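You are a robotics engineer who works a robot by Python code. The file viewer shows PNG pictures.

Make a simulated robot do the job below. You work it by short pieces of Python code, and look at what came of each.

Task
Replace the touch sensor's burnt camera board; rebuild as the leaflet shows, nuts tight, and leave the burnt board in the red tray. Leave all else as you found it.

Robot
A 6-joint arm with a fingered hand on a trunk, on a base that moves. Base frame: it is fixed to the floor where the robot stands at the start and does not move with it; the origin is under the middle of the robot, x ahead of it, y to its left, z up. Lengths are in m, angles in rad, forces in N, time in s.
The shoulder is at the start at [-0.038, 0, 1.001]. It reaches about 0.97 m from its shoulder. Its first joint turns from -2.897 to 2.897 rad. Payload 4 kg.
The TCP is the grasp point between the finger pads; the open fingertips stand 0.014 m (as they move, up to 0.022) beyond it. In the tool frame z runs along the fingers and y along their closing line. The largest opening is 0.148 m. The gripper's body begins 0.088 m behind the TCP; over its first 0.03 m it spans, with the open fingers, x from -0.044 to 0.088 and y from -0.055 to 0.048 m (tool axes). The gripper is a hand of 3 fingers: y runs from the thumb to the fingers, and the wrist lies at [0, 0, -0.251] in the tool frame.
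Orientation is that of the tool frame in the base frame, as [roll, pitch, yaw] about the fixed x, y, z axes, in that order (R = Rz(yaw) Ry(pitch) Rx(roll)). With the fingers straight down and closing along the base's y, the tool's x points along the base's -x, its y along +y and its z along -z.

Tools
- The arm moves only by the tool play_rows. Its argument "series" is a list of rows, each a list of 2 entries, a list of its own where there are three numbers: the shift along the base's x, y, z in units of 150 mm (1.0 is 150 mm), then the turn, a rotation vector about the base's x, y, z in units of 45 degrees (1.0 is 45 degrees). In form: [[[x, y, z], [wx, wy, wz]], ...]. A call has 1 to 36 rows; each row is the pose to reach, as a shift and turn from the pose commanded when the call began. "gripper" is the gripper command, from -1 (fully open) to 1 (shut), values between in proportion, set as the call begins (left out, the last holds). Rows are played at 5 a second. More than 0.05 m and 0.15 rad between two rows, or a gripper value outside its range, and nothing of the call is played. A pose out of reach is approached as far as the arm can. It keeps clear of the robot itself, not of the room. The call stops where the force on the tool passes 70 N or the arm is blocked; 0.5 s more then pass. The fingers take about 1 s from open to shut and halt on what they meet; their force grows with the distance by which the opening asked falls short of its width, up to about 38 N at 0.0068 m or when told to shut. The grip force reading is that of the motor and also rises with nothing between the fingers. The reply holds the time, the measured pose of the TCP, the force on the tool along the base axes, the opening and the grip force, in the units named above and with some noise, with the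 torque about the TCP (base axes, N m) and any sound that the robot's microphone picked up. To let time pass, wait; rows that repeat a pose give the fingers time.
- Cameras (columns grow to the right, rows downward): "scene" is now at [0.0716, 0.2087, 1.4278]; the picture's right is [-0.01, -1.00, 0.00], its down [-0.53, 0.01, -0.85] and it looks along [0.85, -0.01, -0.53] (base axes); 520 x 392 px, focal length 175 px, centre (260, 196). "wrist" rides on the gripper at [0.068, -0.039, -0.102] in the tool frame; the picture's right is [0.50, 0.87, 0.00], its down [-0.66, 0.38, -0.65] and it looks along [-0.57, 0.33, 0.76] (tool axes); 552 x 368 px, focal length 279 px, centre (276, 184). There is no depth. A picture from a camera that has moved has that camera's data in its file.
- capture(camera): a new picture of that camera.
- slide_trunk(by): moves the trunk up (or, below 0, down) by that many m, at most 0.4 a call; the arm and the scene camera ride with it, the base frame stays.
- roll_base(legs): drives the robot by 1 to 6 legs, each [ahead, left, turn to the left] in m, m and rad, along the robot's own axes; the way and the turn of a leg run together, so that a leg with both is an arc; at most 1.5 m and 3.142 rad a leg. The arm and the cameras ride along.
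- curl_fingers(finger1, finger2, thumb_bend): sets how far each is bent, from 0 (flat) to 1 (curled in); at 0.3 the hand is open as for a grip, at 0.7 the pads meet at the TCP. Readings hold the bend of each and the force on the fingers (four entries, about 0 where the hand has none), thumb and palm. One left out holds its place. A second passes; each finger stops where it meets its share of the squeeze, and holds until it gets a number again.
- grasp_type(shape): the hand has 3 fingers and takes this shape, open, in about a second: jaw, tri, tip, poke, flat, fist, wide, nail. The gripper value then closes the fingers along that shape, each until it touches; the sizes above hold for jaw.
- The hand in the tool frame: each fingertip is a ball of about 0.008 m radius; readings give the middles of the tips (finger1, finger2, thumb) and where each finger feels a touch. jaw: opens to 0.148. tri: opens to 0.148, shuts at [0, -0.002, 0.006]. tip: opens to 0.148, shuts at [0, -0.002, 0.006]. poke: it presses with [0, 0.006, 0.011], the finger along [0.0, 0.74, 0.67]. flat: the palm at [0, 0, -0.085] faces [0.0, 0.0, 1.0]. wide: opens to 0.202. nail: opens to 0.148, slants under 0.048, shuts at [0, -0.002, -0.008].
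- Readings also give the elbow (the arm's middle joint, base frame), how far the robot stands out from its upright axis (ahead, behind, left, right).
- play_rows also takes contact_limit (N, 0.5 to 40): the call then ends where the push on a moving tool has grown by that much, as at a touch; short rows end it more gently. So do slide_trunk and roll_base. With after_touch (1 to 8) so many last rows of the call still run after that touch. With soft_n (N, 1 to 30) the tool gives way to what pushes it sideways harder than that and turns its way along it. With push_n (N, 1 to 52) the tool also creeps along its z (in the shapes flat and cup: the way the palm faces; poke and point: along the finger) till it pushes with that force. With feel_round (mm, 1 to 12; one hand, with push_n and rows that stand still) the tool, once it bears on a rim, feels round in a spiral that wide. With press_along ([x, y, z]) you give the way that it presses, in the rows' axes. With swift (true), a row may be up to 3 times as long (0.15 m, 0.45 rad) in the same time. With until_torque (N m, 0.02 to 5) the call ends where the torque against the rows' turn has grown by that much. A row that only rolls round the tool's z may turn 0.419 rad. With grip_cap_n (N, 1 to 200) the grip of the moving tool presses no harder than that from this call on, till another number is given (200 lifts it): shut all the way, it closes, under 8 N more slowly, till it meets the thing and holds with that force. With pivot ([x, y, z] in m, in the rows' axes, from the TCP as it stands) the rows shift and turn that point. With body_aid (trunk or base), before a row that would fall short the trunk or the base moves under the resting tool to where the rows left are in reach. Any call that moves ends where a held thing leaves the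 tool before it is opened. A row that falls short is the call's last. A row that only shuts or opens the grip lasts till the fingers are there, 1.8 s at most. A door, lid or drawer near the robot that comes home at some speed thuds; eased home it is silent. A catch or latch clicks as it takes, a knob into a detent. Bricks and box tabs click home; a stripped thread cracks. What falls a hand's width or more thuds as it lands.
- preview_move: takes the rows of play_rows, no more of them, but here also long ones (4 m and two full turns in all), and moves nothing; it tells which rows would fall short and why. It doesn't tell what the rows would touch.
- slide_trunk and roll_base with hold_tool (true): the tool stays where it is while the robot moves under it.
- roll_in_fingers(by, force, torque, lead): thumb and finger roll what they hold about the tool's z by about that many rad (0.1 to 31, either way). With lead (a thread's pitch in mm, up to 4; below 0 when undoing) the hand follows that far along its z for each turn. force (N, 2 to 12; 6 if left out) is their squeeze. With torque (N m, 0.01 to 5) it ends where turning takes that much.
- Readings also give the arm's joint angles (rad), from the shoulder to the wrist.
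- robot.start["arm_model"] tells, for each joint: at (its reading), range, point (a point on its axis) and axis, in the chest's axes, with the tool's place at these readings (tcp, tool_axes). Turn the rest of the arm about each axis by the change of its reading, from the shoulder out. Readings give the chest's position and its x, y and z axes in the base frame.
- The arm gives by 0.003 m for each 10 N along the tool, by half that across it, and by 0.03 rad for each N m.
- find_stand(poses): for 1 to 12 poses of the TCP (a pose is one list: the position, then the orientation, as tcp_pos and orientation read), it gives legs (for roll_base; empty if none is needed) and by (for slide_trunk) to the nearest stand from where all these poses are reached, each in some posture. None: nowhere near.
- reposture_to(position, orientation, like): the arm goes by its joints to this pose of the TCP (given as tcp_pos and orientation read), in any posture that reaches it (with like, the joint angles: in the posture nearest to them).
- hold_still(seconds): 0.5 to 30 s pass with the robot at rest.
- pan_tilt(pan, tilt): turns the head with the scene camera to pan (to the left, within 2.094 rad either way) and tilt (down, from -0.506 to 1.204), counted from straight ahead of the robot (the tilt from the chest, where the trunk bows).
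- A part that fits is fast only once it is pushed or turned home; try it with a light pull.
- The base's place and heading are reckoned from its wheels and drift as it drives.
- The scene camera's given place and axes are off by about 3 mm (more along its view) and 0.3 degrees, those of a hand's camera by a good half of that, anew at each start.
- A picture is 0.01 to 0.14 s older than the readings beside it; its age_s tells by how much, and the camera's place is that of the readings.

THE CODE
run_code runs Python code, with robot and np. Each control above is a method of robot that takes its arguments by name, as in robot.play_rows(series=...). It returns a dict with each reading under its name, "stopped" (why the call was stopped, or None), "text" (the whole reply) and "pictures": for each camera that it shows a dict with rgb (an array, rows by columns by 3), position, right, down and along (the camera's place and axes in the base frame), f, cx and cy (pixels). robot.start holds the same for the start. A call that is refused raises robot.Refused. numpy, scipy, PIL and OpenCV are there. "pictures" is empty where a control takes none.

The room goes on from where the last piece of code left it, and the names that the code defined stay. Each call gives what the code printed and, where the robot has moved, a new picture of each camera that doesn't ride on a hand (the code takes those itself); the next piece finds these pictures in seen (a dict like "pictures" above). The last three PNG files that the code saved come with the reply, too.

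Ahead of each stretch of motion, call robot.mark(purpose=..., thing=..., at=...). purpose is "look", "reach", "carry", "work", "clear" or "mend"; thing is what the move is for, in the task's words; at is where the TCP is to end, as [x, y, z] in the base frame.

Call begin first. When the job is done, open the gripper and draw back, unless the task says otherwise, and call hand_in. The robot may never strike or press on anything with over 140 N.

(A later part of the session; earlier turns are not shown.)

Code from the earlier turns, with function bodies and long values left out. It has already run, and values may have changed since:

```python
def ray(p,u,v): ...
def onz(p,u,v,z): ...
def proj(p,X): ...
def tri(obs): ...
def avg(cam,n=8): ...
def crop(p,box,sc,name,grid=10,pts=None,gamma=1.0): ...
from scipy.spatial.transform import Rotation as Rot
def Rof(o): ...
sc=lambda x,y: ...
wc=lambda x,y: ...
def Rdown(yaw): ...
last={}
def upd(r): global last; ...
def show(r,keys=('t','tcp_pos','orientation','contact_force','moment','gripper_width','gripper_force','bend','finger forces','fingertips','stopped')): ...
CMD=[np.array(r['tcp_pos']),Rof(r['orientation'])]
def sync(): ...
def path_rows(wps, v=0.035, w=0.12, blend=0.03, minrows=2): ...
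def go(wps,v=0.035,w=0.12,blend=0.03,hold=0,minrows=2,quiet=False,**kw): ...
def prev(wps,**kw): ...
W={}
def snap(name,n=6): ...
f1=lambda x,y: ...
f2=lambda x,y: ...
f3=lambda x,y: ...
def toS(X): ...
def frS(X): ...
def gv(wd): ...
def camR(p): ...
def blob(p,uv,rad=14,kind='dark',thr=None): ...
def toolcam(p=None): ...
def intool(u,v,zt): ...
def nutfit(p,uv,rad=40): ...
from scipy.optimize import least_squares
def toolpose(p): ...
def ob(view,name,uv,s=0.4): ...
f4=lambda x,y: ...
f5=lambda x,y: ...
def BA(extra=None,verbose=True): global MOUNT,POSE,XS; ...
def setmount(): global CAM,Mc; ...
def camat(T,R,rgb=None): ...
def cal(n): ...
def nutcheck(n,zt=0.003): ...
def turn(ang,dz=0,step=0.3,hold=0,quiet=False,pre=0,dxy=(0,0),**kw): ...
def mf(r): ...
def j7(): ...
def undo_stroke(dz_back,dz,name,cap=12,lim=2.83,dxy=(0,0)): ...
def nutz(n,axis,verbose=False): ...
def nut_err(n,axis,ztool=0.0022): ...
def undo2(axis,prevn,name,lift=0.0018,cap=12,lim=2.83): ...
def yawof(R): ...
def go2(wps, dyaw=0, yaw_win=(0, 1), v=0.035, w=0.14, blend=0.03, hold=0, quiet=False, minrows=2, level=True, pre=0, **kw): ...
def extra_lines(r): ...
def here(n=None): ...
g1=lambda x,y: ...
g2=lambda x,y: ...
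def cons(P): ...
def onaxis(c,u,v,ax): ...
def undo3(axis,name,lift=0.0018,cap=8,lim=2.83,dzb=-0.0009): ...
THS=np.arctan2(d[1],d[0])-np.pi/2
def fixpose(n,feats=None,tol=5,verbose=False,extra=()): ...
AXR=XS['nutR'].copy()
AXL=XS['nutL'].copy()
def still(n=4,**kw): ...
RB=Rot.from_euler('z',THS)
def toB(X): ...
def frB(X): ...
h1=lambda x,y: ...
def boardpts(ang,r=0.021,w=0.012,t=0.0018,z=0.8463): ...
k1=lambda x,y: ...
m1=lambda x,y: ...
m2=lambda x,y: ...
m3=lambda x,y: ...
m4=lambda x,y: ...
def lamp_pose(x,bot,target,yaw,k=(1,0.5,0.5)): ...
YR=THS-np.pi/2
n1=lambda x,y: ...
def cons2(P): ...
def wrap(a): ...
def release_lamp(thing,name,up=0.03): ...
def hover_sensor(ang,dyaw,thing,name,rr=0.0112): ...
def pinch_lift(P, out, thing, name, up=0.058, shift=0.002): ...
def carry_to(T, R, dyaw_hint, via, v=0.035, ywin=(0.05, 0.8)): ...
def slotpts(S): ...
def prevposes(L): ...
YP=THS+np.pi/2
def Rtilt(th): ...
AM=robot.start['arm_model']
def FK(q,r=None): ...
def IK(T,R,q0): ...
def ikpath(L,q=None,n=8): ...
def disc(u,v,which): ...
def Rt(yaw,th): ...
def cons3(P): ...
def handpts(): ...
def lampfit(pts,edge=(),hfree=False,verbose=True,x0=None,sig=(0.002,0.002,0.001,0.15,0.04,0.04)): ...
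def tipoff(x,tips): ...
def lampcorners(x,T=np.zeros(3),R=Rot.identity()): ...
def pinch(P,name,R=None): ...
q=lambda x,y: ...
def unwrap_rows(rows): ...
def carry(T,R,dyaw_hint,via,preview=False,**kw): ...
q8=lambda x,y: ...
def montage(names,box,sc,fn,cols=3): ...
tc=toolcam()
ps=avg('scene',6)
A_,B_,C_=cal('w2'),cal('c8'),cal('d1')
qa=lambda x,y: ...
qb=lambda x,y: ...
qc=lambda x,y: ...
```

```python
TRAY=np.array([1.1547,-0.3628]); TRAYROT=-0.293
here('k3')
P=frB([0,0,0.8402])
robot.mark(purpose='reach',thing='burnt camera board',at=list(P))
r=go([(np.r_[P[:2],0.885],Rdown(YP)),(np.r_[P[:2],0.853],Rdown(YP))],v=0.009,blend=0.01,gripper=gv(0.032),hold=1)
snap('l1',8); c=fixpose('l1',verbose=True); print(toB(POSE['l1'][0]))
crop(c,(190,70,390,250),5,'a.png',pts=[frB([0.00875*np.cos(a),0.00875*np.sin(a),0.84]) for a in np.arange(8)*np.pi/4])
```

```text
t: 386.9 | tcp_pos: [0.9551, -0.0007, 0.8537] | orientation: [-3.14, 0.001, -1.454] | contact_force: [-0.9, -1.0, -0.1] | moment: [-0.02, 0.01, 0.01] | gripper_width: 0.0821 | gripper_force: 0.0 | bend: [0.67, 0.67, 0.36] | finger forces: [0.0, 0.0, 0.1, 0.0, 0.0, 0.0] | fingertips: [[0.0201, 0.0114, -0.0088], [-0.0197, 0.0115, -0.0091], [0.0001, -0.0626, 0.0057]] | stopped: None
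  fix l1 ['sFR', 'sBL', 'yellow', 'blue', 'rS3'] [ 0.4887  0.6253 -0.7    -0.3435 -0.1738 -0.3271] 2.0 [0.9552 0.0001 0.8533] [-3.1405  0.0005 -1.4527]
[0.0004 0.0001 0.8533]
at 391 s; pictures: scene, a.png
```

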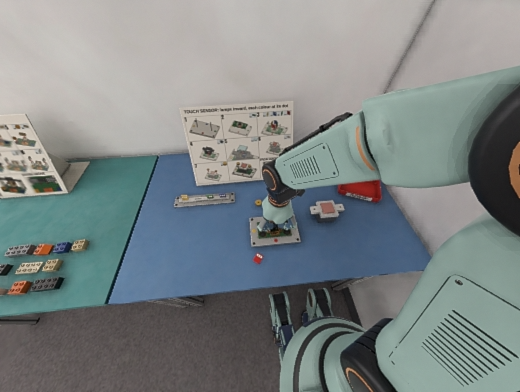

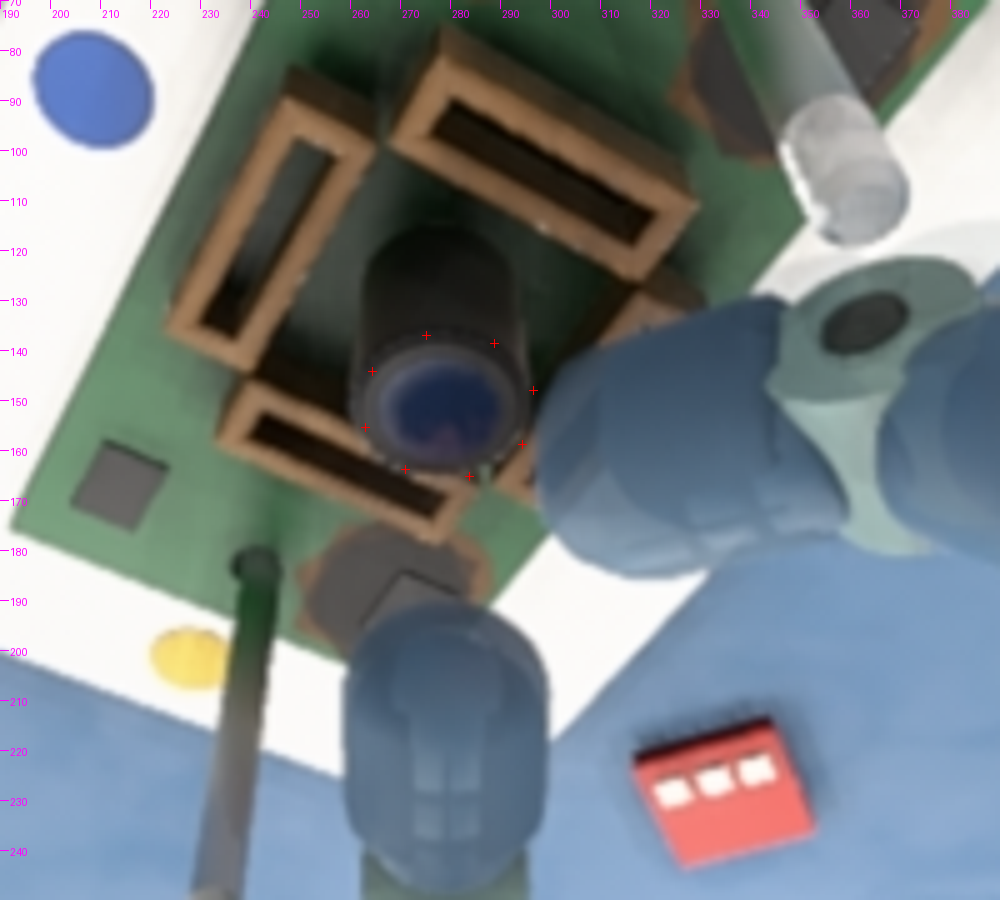

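```python
r=upd(robot.grasp_type(shape='tip')); show(r)
snap('l2',4); fixpose('l2',verbose=True); here('l2')
P=frB([0.0002,0.0002,0.8402])
r=go([(P,Rdown(YP))],v=0.003,gripper=gv(0.032),hold=1)
snap('l3',8); c=fixpose('l3',verbose=True); print(toB(POSE['l3'][0]))
crop(c,(190,70,390,250),5,'a.png',pts=[frB([0.00875*np.cos(a),0.00875*np.sin(a),0.84]) for a in np.arange(8)*np.pi/4])
```

```text
t: 394.1 | tcp_pos: [0.9551, -0.0007, 0.854] | orientation: [-3.14, 0.001, -1.454] | contact_force: [0.5, -0.9, 0.5] | moment: [-0.01, 0.03, 0.0] | gripper_width: 0.1384 | gripper_force: 0.1 | bend: [0.31, 0.31, 0.33] | finger forces: [0.0, 0.0, 0.0, 0.0, 0.0, 0.0] | fingertips: [[0.0694, 0.0397, 0.0049], [-0.0697, 0.0403, 0.0064], [0.0004, -0.0821, 0.0064]] | stopped: None
  fix l2 ['sFR', 'sFL', 'sBL', 'red', 'yellow', 'blue'] [ 0.4964  0.6367 -0.8609 -0.5037 -0.2047  0.0627] 2.1 [0.9552 0.0001 0.8533] [-3.1405  0.0004 -1.4523]
t: 396.1 | tcp_pos: [0.9548, -0.0004, 0.8398] | orientation: [-3.141, 0.001, -1.464] | contact_force: [0.3, -0.3, 1.0] | moment: [0.0, 0.01, -0.02] | gripper_width: 0.0394 | gripper_force: 5.3 | bend: [0.59, 0.61, 0.59] | finger forces: [0.2, 0.2, 0.1, 0.1, 0.1, 0.1] | fingertips: [[0.0241, 0.0136, 0.0055], [-0.0224, 0.0119, 0.0062], [0.0002, -0.0291, 0.0058]] | stopped: None
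  fix l3 ['sFR', 'red', 'yellow', 'blue'] [-0.1279  0.4945  0.2746 -0.1149 -0.0287  0.3229] 3.0 [0.9547 0.0001 0.8402] [-3.1409  0.0012 -1.4617]
[-0.0002  0.0001  0.8402]
at 396 s; pictures: scene, a.png
```

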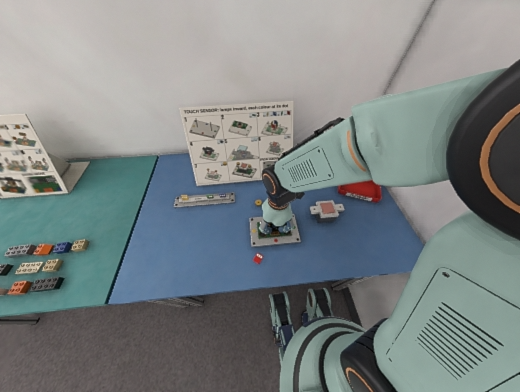

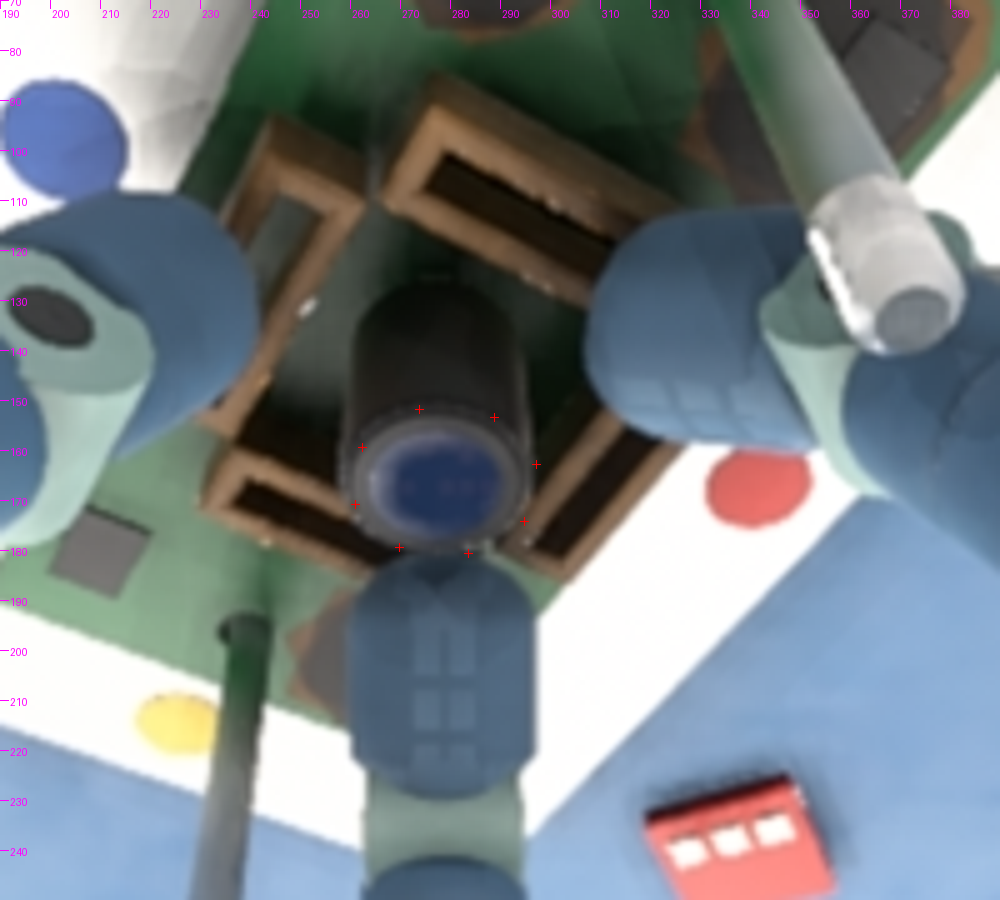

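```python
here('l3')
r=still(4,gripper=1,grip_cap_n=8)
snap('l4',4); fixpose('l4',verbose=True); here('l4')
robot.mark(purpose='carry',thing='burnt camera board',at=[TRAY[0],TRAY[1],0.832])
r=go([(CMD[0]+[0,0,0.015],None)],v=0.005,contact_limit=4)
snap('l5',6); c=fixpose('l5',verbose=True); print(toB(POSE['l5'][0]))
montage(['l4','l5'],(150,0,450,260),2.4,'a.png',cols=2)
```

```text
t: 398.0 | tcp_pos: [0.9548, -0.0008, 0.8395] | orientation: [-3.141, 0.001, -1.464] | contact_force: [0.4, -1.8, 0.4] | moment: [-0.01, 0.02, -0.02] | gripper_width: 0.0178 | gripper_force: 5.9 | bend: [0.67, 0.66, 0.65] | finger forces: [4.3, 2.4, 0.0, 0.0, 3.4, 0.0] | fingertips: [[0.0111, 0.0067, 0.0053], [-0.0139, 0.0081, 0.0048], [-0.0009, -0.0152, 0.0051]] | stopped: None
  F [-0.3  -0.42  0.  ] ['touch: [[0.0057, 0.0032, 0.0057], [-0.0083, 0.005, 0.0051], [-0.0005, -0.0092, 0.0053]]']
  fix l4 ['sFR', 'yellow', 'blue'] [-0.1133  0.6061  0.3118 -0.4953  0.015   0.4201] 3.1 [ 0.9547 -0.0001  0.8399] [-3.141   0.0006 -1.4616]
t: 399.5 | tcp_pos: [0.9538, -0.0001, 0.8543] | orientation: [-3.141, 0.001, -1.464] | contact_force: [0.4, 0.1, -1.2] | moment: [0.0, 0.03, 0.0] | gripper_width: 0.0173 | gripper_force: 7.2 | bend: [0.67, 0.66, 0.65] | finger forces: [4.7, 3.7, 0.1, 0.1, 4.4, 0.0] | fingertips: [[0.0121, 0.0057, 0.0054], [-0.0133, 0.0072, 0.005], [-0.0009, -0.0152, 0.0051]] | stopped: None
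  fix l5 ['sFR', 'blue', 'rS3'] [ 0.9811  0.126   0.1854 -0.7531  0.0314  1.3373] 1.1 [0.9545 0.0001 0.8548] [-3.1414  0.0004 -1.4613]
[-0.0004  0.0001  0.8548]
at 400 s; pictures: scene, a.png
```

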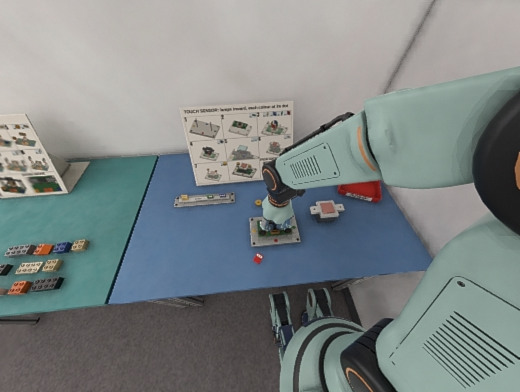

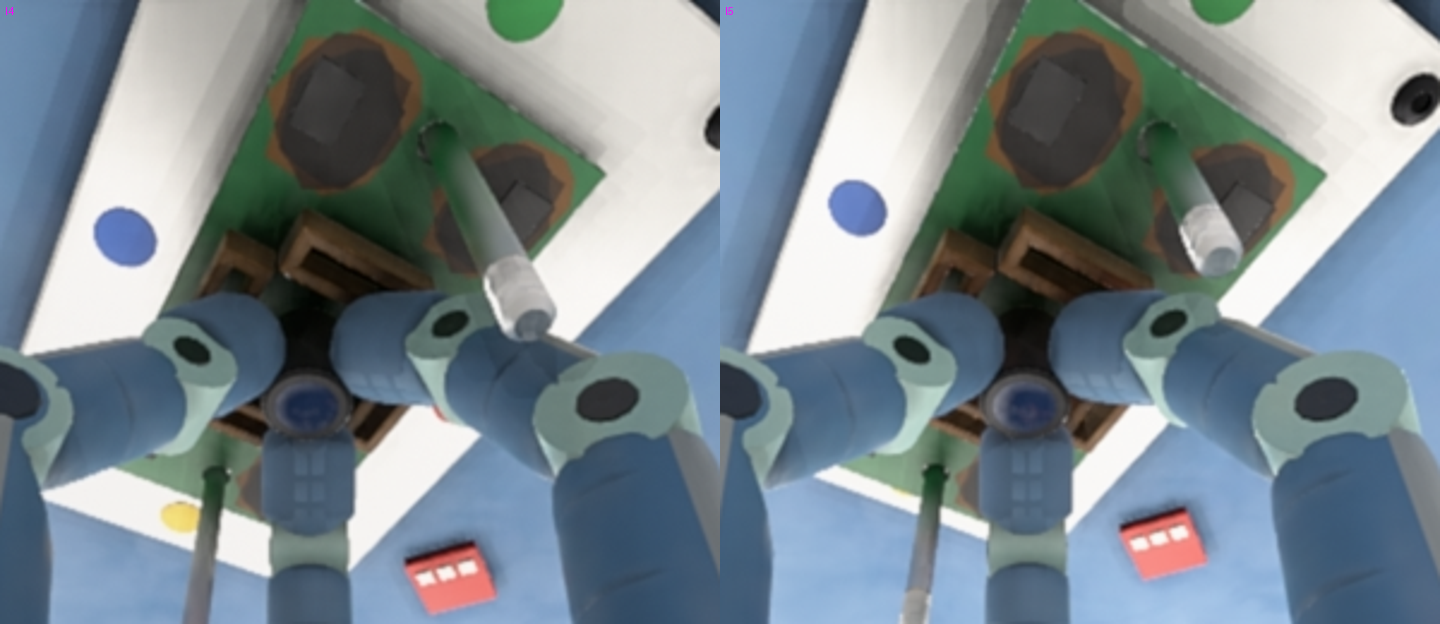

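```python
here('l5')
r=go([(CMD[0]+[0,0,0.068],None)],v=0.005,contact_limit=4)
snap('l6',6); c=fixpose('l6',verbose=True); print(toB(POSE['l6'][0]))
montage(['l5','l6'],(150,0,450,260),2.4,'a.png',cols=2)
x=POSE['l6'][0]; here('l6')
YT=YP+(TRAYROT-THS)-np.pi
print(ikpath([([1.0,-0.1,0.93],Rdown(YP-1.2)),([1.08,-0.25,0.93],Rdown(YP-2.4)),([*TRAY,0.9],Rdown(YT)),([*TRAY,0.832],Rdown(YT)),([1.301,-0.2264,0.86],Rdown(0.065-np.pi/2)),([1.301,-0.2264,0.829],Rdown(0.065-np.pi/2))]))
print(AM['range'])
```

```text
t: 402.8 | tcp_pos: [0.9552, 0.0, 0.9232] | orientation: [-3.139, 0.001, -1.464] | contact_force: [-0.1, 0.7, -0.4] | moment: [0.02, 0.01, -0.01] | gripper_width: 0.0173 | gripper_force: 8.4 | bend: [0.68, 0.67, 0.65] | finger forces: [5.7, 5.2, 0.0, 0.0, 6.0, 0.0] | fingertips: [[0.0121, 0.0057, 0.0054], [-0.0137, 0.0065, 0.004], [-0.0009, -0.0152, 0.0051]] | stopped: None
  fix l6 ['sFR', 'sBL', 'blue', 'rS1', 'rS2', 'rS3'] [ 0.1946  0.2048  0.0298  0.1036 -0.0126  1.0843] 1.8 [0.9549 0.0009 0.9231] [-3.1401  0.001  -1.4611]
[0.0002 0.0009 0.9231]
[-0.07 -0.05  2.09 -0.02  0.9  -1.86] err 0.0000 
[ 0.32  0.15  1.82  0.07  0.98 -1.1 ] err 0.0000 
[ 0.5   0.45  1.45  0.11  1.07 -0.13] err 0.0000 
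[ 0.49  0.53  1.51  0.12  0.93 -0.14] err 0.0000 
[ 0.21  0.84  0.8   0.04  1.32 -0.17] err 0.0000 
[ 0.21  0.86  0.83  0.04  1.25 -0.17] err 0.0000 
[ 0.2121  0.8622  0.      0.8347  0.0435  1.252  -0.1679]
[[-2.86234, 2.86234], [-1.46608, 2.05949], [0.0, 0.0], [0.03491, 2.56563], [-2.86234, 2.86234], [-2.00713, 2.00713], [-3.00197, 3.00197]]
at 403 s; pictures: scene, a.png
```

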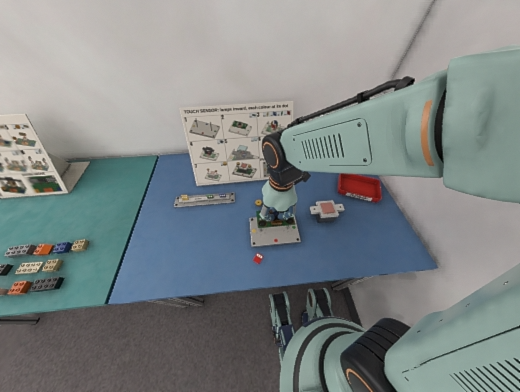

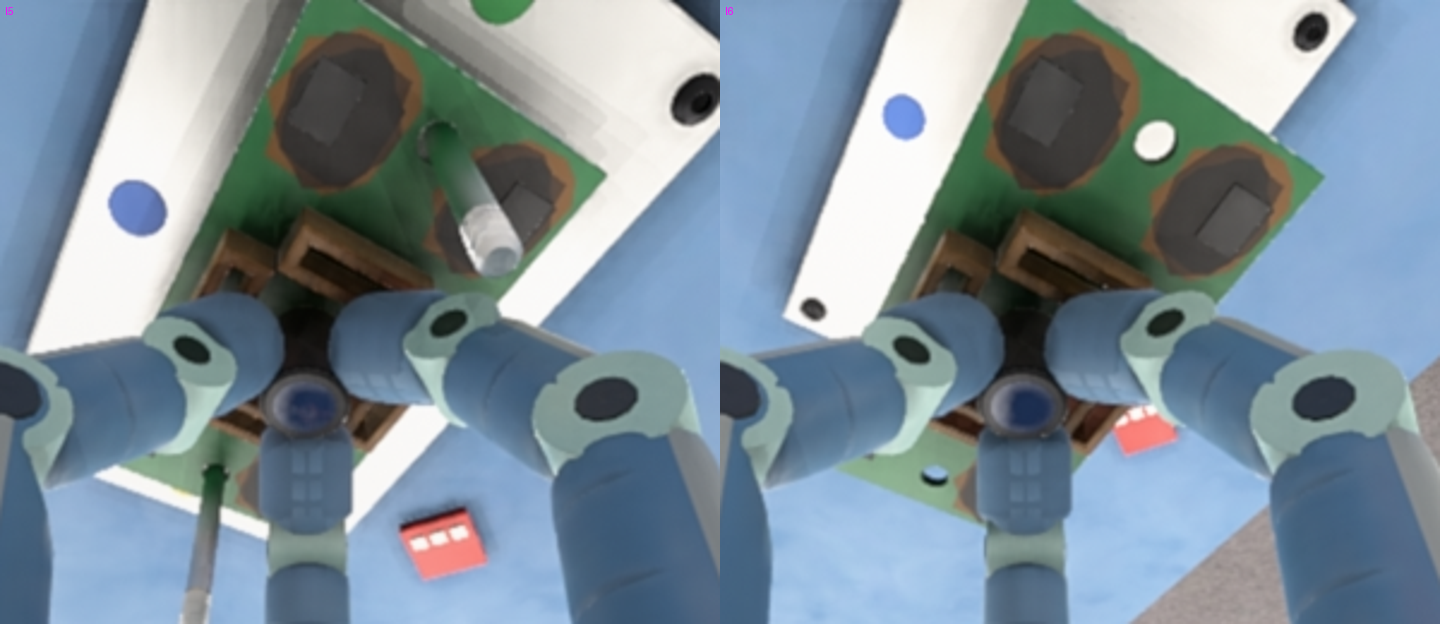

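```python
via=[[1.11,-0.28,0.923],[TRAY[0],TRAY[1],0.895]]
rows=carry([*TRAY,0.868],Rdown(YT),-3.55,via,ywin=(0.02,0.92),preview=True)
r=carry([*TRAY,0.868],Rdown(YT),-3.55,via,ywin=(0.02,0.92))
snap('l7',6); c=cal('l7')
crop(c,(0,0,552,368),2,'a.png',grid=0,pts=[[1.1285,-0.2753,0.827],[1.2243,-0.3033,0.827],[1.1814,-0.4517,0.827],[1.0846,-0.421,0.827]])
```

```text
30 every row is in reach
fingertips at the last pose, as now bent (base frame): [[1.164, -0.354, 0.863], [1.157, -0.379, 0.864], [1.14, -0.36, 0.863]]
t: 409.1 | tcp_pos: [1.155, -0.3655, 0.867] | orientation: [-3.141, -0.003, 1.274] | contact_force: [-1.0, 1.0, -0.5] | moment: [0.02, 0.0, -0.03] | gripper_width: 0.0174 | gripper_force: 8.1 | bend: [0.68, 0.67, 0.65] | finger forces: [5.1, 5.1, 0.1, 0.0, 6.2, 0.0] | fingertips: [[0.0124, 0.0046, 0.0047], [-0.0137, 0.0057, 0.0038], [-0.0009, -0.0152, 0.0051]] | stopped: None
  j7 -0.136 ['touch: [[0.0071, 0.0015, 0.005], [-0.0088, 0.0038, 0.0044], [-0.0015, -0.0104, 0.0052]]']
at 409 s; pictures: scene, a.png
```

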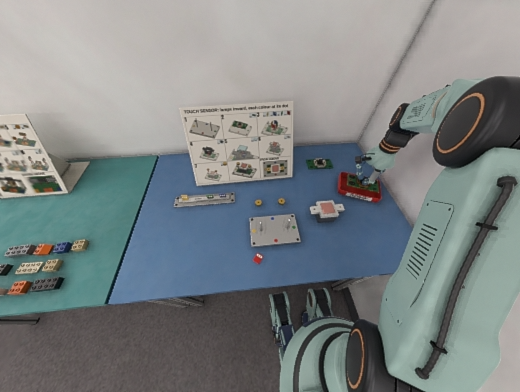

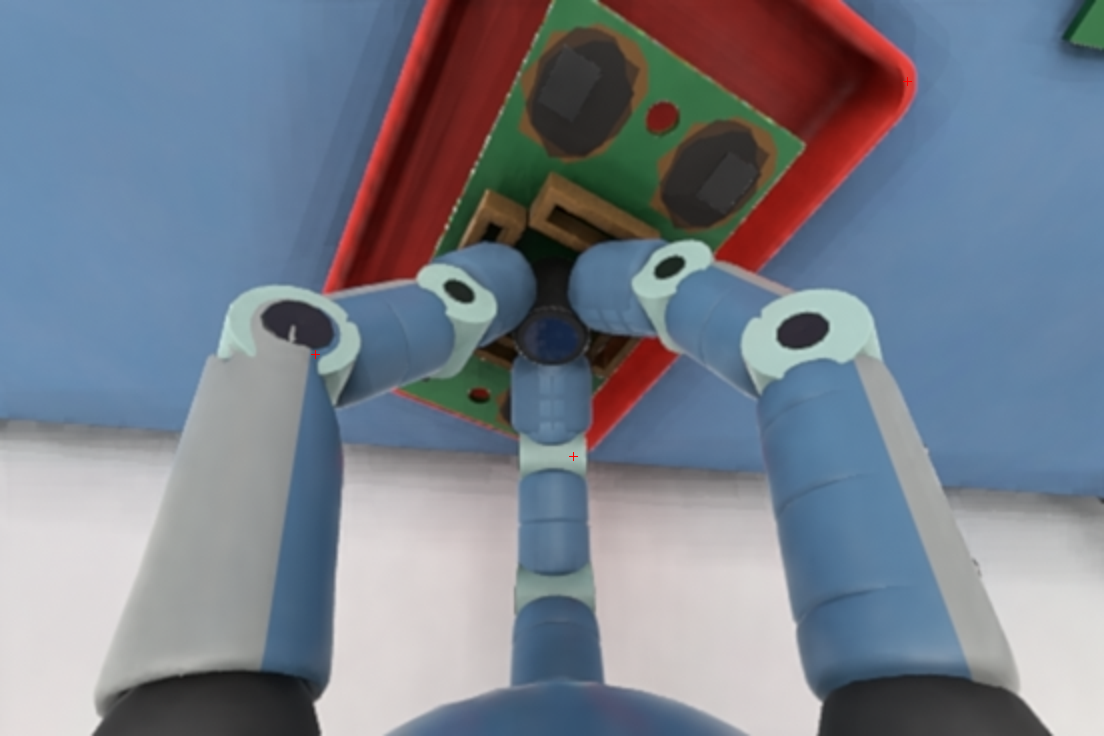

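```python
here('l7')
r=go([([TRAY[0],TRAY[1],0.84],None),([TRAY[0],TRAY[1],0.8285],None)],v=0.005,contact_limit=2)
print(extra_lines(r))
snap('l8',4); crop(cal('l8'),(100,0,500,300),2.5,'a.png',grid=0)
```

```text
t: 411.6 | tcp_pos: [1.1572, -0.361, 0.831] | orientation: [-3.141, -0.003, 1.276] | contact_force: [0.3, 0.1, 0.4] | moment: [0.02, 0.02, 0.01] | gripper_width: 0.0181 | gripper_force: 7.7 | bend: [0.68, 0.67, 0.65] | finger forces: [5.2, 6.2, 0.0, 0.0, 6.8, 0.1] | fingertips: [[0.0124, 0.0046, 0.0047], [-0.0139, 0.0071, 0.0041], [-0.0009, -0.0152, 0.0051]] | stopped: stopped in row 9: the force on the tool changed by as much as was asked; the commanded pose now lies on the row's line, as far along as the tool got
['touch: [[0.0072, 0.0023, 0.0053], [-0.0092, 0.0043, 0.0041], [-0.0013, -0.009, 0.0046]]', "stopped in row 9: the force on the tool changed by as much as was asked; the commanded pose now lies on the row's line, as far along as the tool got"]
at 412 s; pictures: scene, a.png
```

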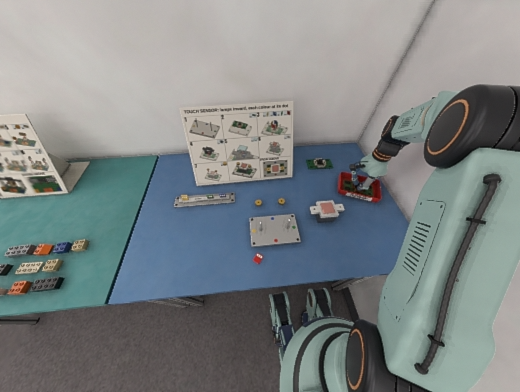

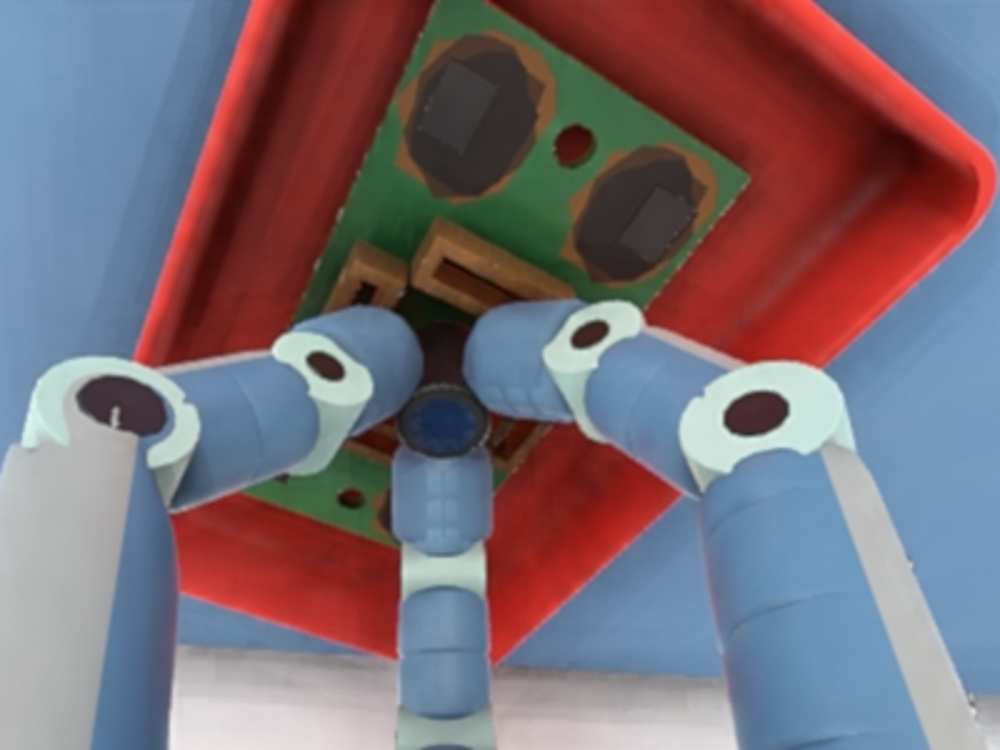

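```python
print(onz(*qa(466,1090),0.8015),onz(*qa(575,1117),0.8015),onz(*qc(1110,512),0.8015),onz(*qc(1435,360),0.8015))
ps=avg('scene',6); crop(ps,(250,90,410,235),7,'b.png')
```

```text
[ 1.4472 -0.2853  0.8015] [ 1.4406 -0.2424  0.8015] [ 1.4627 -0.3758  0.8015] [ 1.4441 -0.2247  0.8015]
at 412 s; pictures: b.png
```

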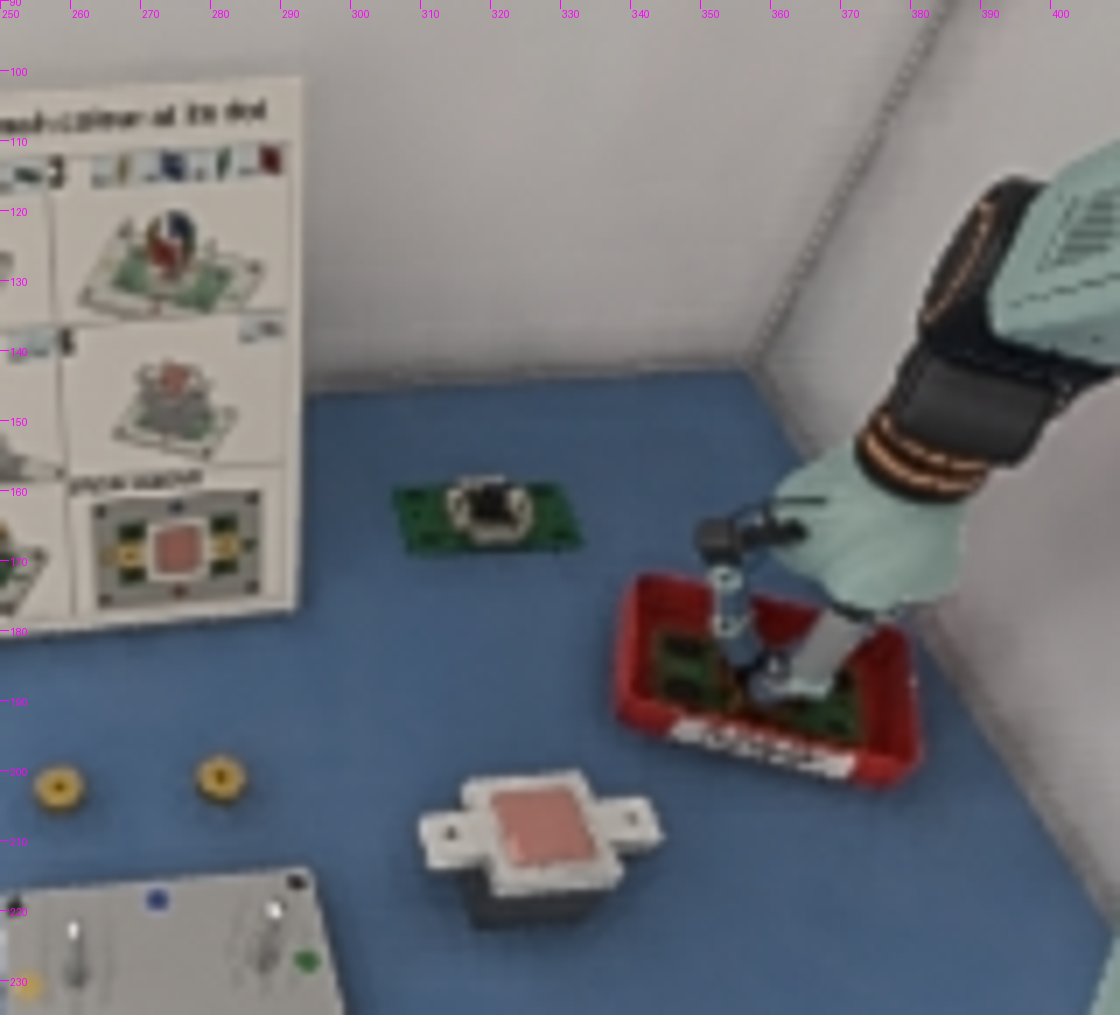

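```python
robot.mark(purpose='clear',thing='burnt camera board',at=[TRAY[0],TRAY[1],0.87])
r=still(3,gripper=gv(0.036))
here()
SP=np.array([1.301,-0.2264]); x=CMD[0].copy()
robot.mark(purpose='reach',thing='spare camera board',at=[SP[0],SP[1],0.829])
r=carry([*SP,0.852],Rdown(0.065-np.pi/2),0.36,[[x[0],x[1],0.875],[SP[0],SP[1],0.878]],ywin=(0.15,0.85))
snap('m1',8); c=cal('m1')
crop(c,(150,0,450,260),4,'a.png',grid=20)
```

```text
t: 413.1 | tcp_pos: [1.1567, -0.3614, 0.8323] | orientation: [3.14, -0.003, 1.276] | contact_force: [-0.1, 0.1, 1.9] | moment: [0.01, -0.05, 0.02] | gripper_width: 0.0375 | gripper_force: 0.0 | bend: [0.6, 0.6, 0.6] | finger forces: [1.7, 0.3, 0.1, 0.0, 0.0, 0.0] | fingertips: [[0.0224, 0.0126, 0.0061], [-0.0227, 0.0129, 0.006], [0.0, -0.0265, 0.0065]] | stopped: None
  F [ 0.2  -0.15  1.12] ['touch: [[0.021, 0.0116, 0.0159], [-0.0211, 0.0123, 0.0151], -]']
t: 415.4 | tcp_pos: [1.3013, -0.2244, 0.8506] | orientation: [-3.139, 0.003, 1.633] | contact_force: [-0.4, 0.1, -0.9] | moment: [0.01, 0.01, 0.01] | gripper_width: 0.0374 | gripper_force: 0.0 | bend: [0.6, 0.6, 0.6] | finger forces: [0.1, 0.0, 0.0, 0.0, 0.1, 0.1] | fingertips: [[0.0216, 0.0127, 0.0058], [-0.0227, 0.0129, 0.006], [0.0, -0.0265, 0.0065]] | stopped: None
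  j7 -0.157 []
at 415 s; pictures: scene, a.png
```

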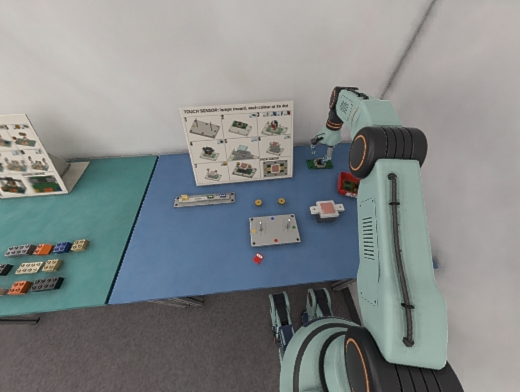

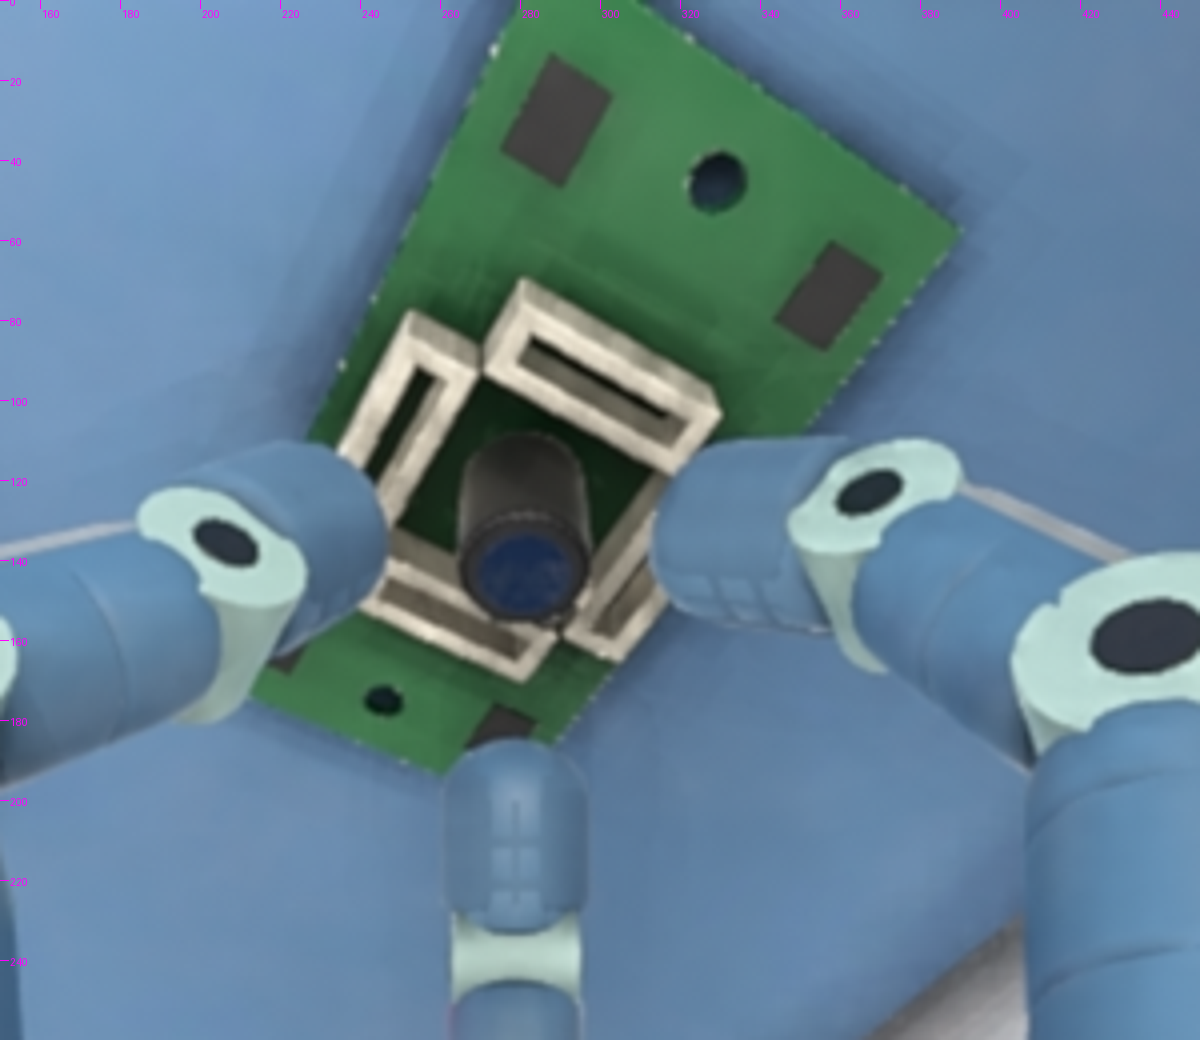

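```python
hL=blob(c,(329.3,45.5),rad=14); hR=blob(c,(245.9,175.2),rad=9); ln=blob(c,(281,143),rad=16,kind='blue'); print(hL,hR,ln)
for z in(0.803,0.804,0.805,0.806):
    a,b=onz(c,329.3,45.5,z),onz(c,245.9,175.2,z); m=(a+b)/2; print(z,m,np.linalg.norm(a-b),np.arctan2(-(a-b)[0],(a-b)[1]),onaxis(c,281.1,143.3,m) if False else '', [onz(c,281.1,143.3,zz)[:2] for zz in(z+0.0245,)])
print(toolpose(W['m1'])[0])
```

```text
(array([329.6177,  45.696 ]), np.float64(162.125), False) (array([245.9967, 175.4194]), np.float64(52.75), False) (array([281.0968, 143.383 ]), np.float64(351.5625), False)
0.803 [ 1.3024 -0.2258  0.803 ] 0.09658696395002603 0.06768596233483097  [array([ 1.3024, -0.2259])]
0.804 [ 1.3021 -0.2253  0.804 ] 0.09594908572402439 0.06768596233483015  [array([ 1.3021, -0.2253])]
0.805 [ 1.3018 -0.2249  0.805 ] 0.0953112074980227 0.06768596233483169  [array([ 1.3017, -0.2248])]
0.806 [ 1.3015 -0.2244  0.806 ] 0.09467332927202103 0.0676859623348309  [array([ 1.3013, -0.2243])]
[ 1.3005 -0.225   0.8511]
at 415 s; pictures: none, as the robot has not moved
```

```python
here('m1')
P=np.array([1.3021,-0.2252,0.8295]); RS=Rdown(0.0677-np.pi/2)
r=go([(P+[0,0,0.012],RS),(P,RS)],v=0.007,blend=0.006,hold=1)
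snap('m2',8); c=cal('m2')
ln=blob(c,(278,163),rad=18,kind='blue'); print(ln,intool(*ln[0],0.0008)*1000)
crop(c,(150,0,450,260),4,'a.png',grid=20)
```

```text
t: 416.9 | tcp_pos: [1.3013, -0.2261, 0.8303] | orientation: [3.137, -0.001, 1.64] | contact_force: [0.6, 0.0, -0.1] | moment: [0.02, 0.02, 0.0] | gripper_width: 0.0374 | gripper_force: 0.0 | bend: [0.6, 0.6, 0.6] | finger forces: [0.0, 0.1, 0.0, 0.0, 0.0, 0.0] | fingertips: [[0.0216, 0.0127, 0.0058], [-0.0227, 0.0129, 0.006], [0.0, -0.0265, 0.0065]] | stopped: None
(array([279.9942, 165.7741]), np.float64(417.5), False) [0.5812 0.092  0.8   ]
at 417 s; pictures: scene, a.png
```

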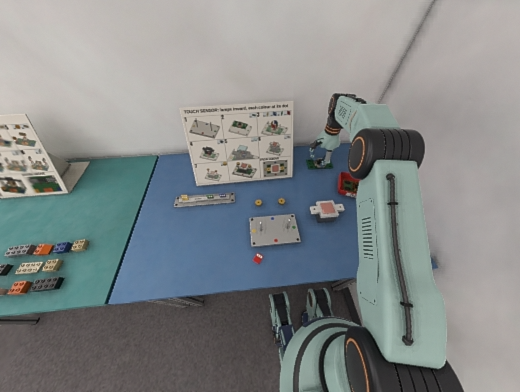

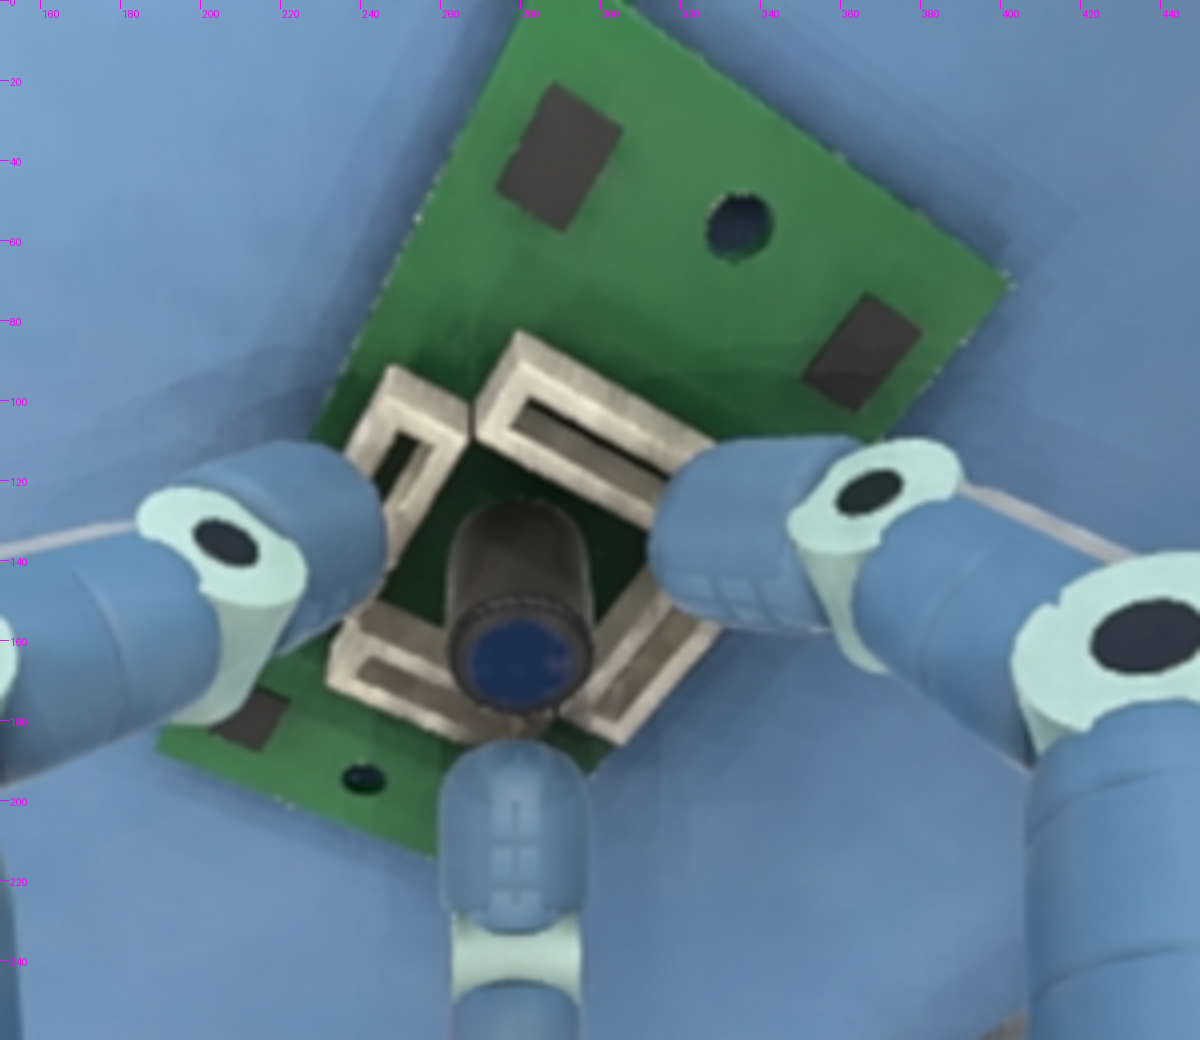

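```python
here('m2')
r=still(5,gripper=1,grip_cap_n=8)
snap('m3',4); here('m3'); x=CMD[0].copy()
robot.mark(purpose='carry',thing='spare camera board',at=list(frB([0,0,0.8405])))
ok=min(last['finger forces'][0],last['finger forces'][1],last['finger forces'][4])>1.5 and 0.013<last['gripper_width']<0.021
if ok:
    T=frB([0,0,0.917])
    r=carry(T,Rdown(YR),0.05,[[x[0],x[1],0.865],[1.14,-0.2,0.925],[T[0],T[1],0.928]],v=0.03)
    snap('m4',8); c=fixpose('m4',verbose=True); print(toB(POSE['m4'][0]),wrap(yawof(POSE['m4'][1])-YR))
    montage(['m3','m4'],(150,0,450,260),2.4,'a.png',cols=2)
```

```text
t: 419.0 | tcp_pos: [1.3014, -0.2246, 0.8285] | orientation: [3.137, -0.001, 1.64] | contact_force: [0.5, 0.1, -0.5] | moment: [-0.01, -0.02, 0.01] | gripper_width: 0.0149 | gripper_force: 7.9 | bend: [0.67, 0.66, 0.66] | finger forces: [7.0, 6.8, 0.1, 0.0, 6.9, 0.0] | fingertips: [[0.0133, 0.0069, 0.0046], [-0.0139, 0.0078, 0.0055], [-0.0003, -0.013, 0.0049]] | stopped: None
  F [-0.1   0.02  0.22] ['touch: [[0.008, 0.0052, 0.0047], [-0.0083, 0.0051, 0.0049], [-0.0006, -0.0082, 0.0052]]']
t: 423.2 | tcp_pos: [0.9551, -0.0013, 0.9175] | orientation: [3.141, -0.002, 1.684] | contact_force: [-0.5, -0.5, -0.6] | moment: [0.01, 0.0, -0.02] | gripper_width: 0.0144 | gripper_force: 7.6 | bend: [0.67, 0.66, 0.66] | finger forces: [6.0, 7.0, 0.2, 0.0, 6.3, 0.0] | fingertips: [[0.0133, 0.0069, 0.0046], [-0.013, 0.0077, 0.0053], [-0.0003, -0.013, 0.0049]] | stopped: None
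  j7 0.445 ['touch: [[0.0085, 0.0048, 0.005], [-0.0092, 0.0056, 0.0053], [-0.0015, -0.0085, 0.006]]']
  fix m4 ['sFR', 'sBL', 'red'] [ 0.1244  0.4588  0.0773  0.3175 -0.124   0.3367] 0.5 [ 0.9548 -0.001   0.9175] [ 3.1407 -0.0015  1.6849]
[-0.0002 -0.001   0.9175] -0.000781051413188738
at 423 s; pictures: scene, a.png
```

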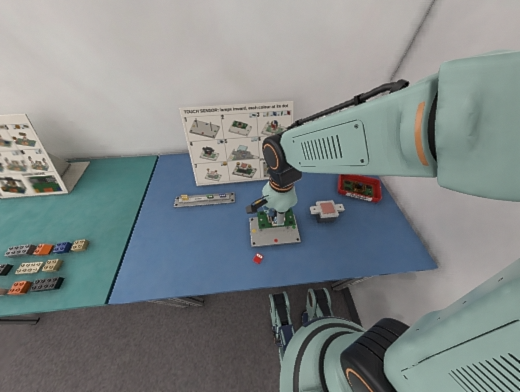

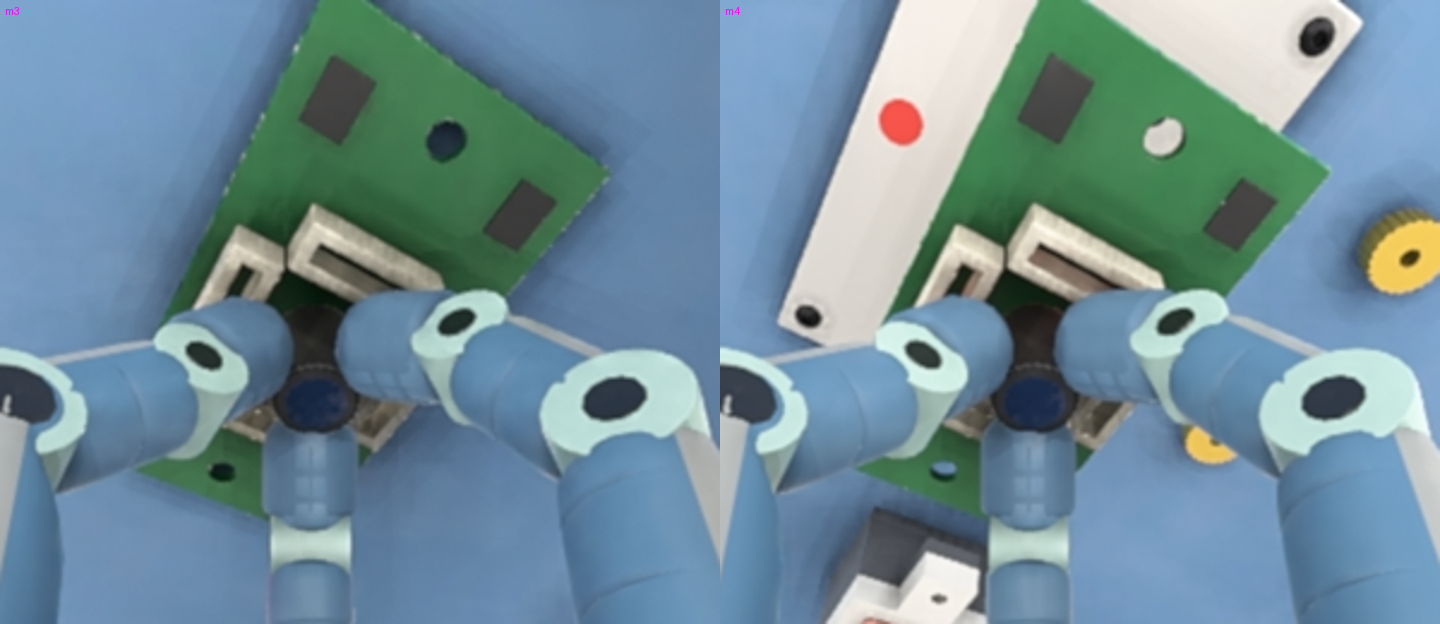

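```python
crop(c,(315,38,355,78),20,'a.png',grid=5,pts=[[*AXL[:2],0.881]])
crop(c,(223,176,263,216),20,'b.png',grid=5,pts=[[*AXR[:2],0.881]])
print(AXL,AXR)
```

```text
[0.9493 0.0475 0.8844] [ 0.9604 -0.0477  0.8842]
at 423 s; pictures: a.png, b.png
```

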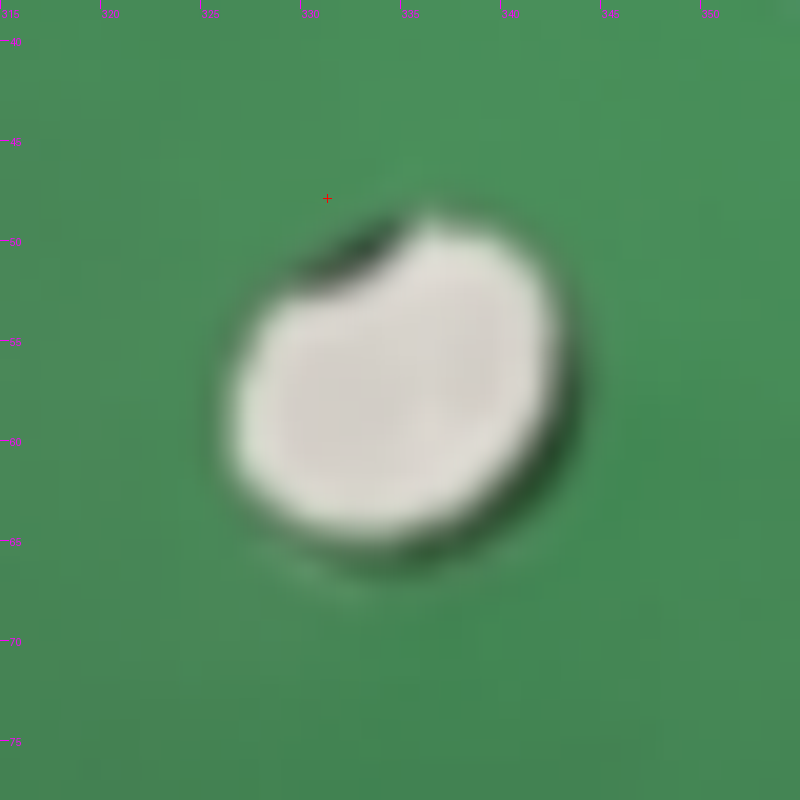

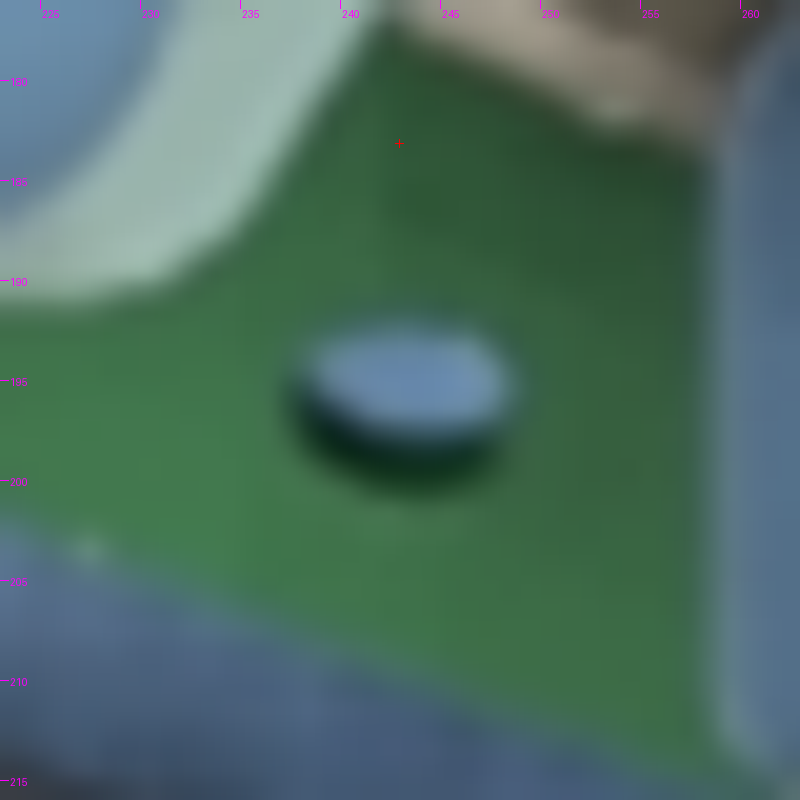

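```python
ln=blob(c,(281,167),rad=18,kind='blue')[0]; print(ln)
def boardfit(hl,hr,ln):
    M=np.array([[0.0479,0,0],[-0.0479,0,0],[0,0,-0.0245]])
    def res(x):
        X=x[:3]+Rot.from_rotvec(x[3:]).apply(M)
        return np.r_[np.concatenate([(proj(tc,a)-np.array(b))/0.25 for a,b in zip(X,(hl,hr,ln))]),x[3:5]/0.01,(x[2]-0.0252)/0.0007]
    s=least_squares(res,[0,0,0.025,0,0,0],x_scale=0.001); x=s.x; print('fit',x[:3]*1000,np.degrees(x[3:]),np.abs(s.fun).max().round(1)); return x,x[:3]+Rot.from_rotvec(x[3:]).apply(M)
xf,Xf=boardfit((335.2,57.85),(243.05,196.5),ln)
Tn,Rn=POSE['m4']; H=Tn+Rn.apply(Xf[:2]); eL=RB.inv().apply(H[0]-AXL)*1000; eR=RB.inv().apply(H[1]-AXR)*1000; print(H,eL,eR)
```

```text
[280.958  167.5502]
fit [ 0.0012  1.1693 25.2026] [-0.3617  0.0669 -0.6996] 0.6
[[ 0.9499  0.0467  0.8925]
 [ 0.962  -0.0484  0.8922]] [ 0.5348 -0.8647  8.0905] [ 1.5106 -0.8474  8.0498]
at 423 s; pictures: none, as the robot has not moved
```

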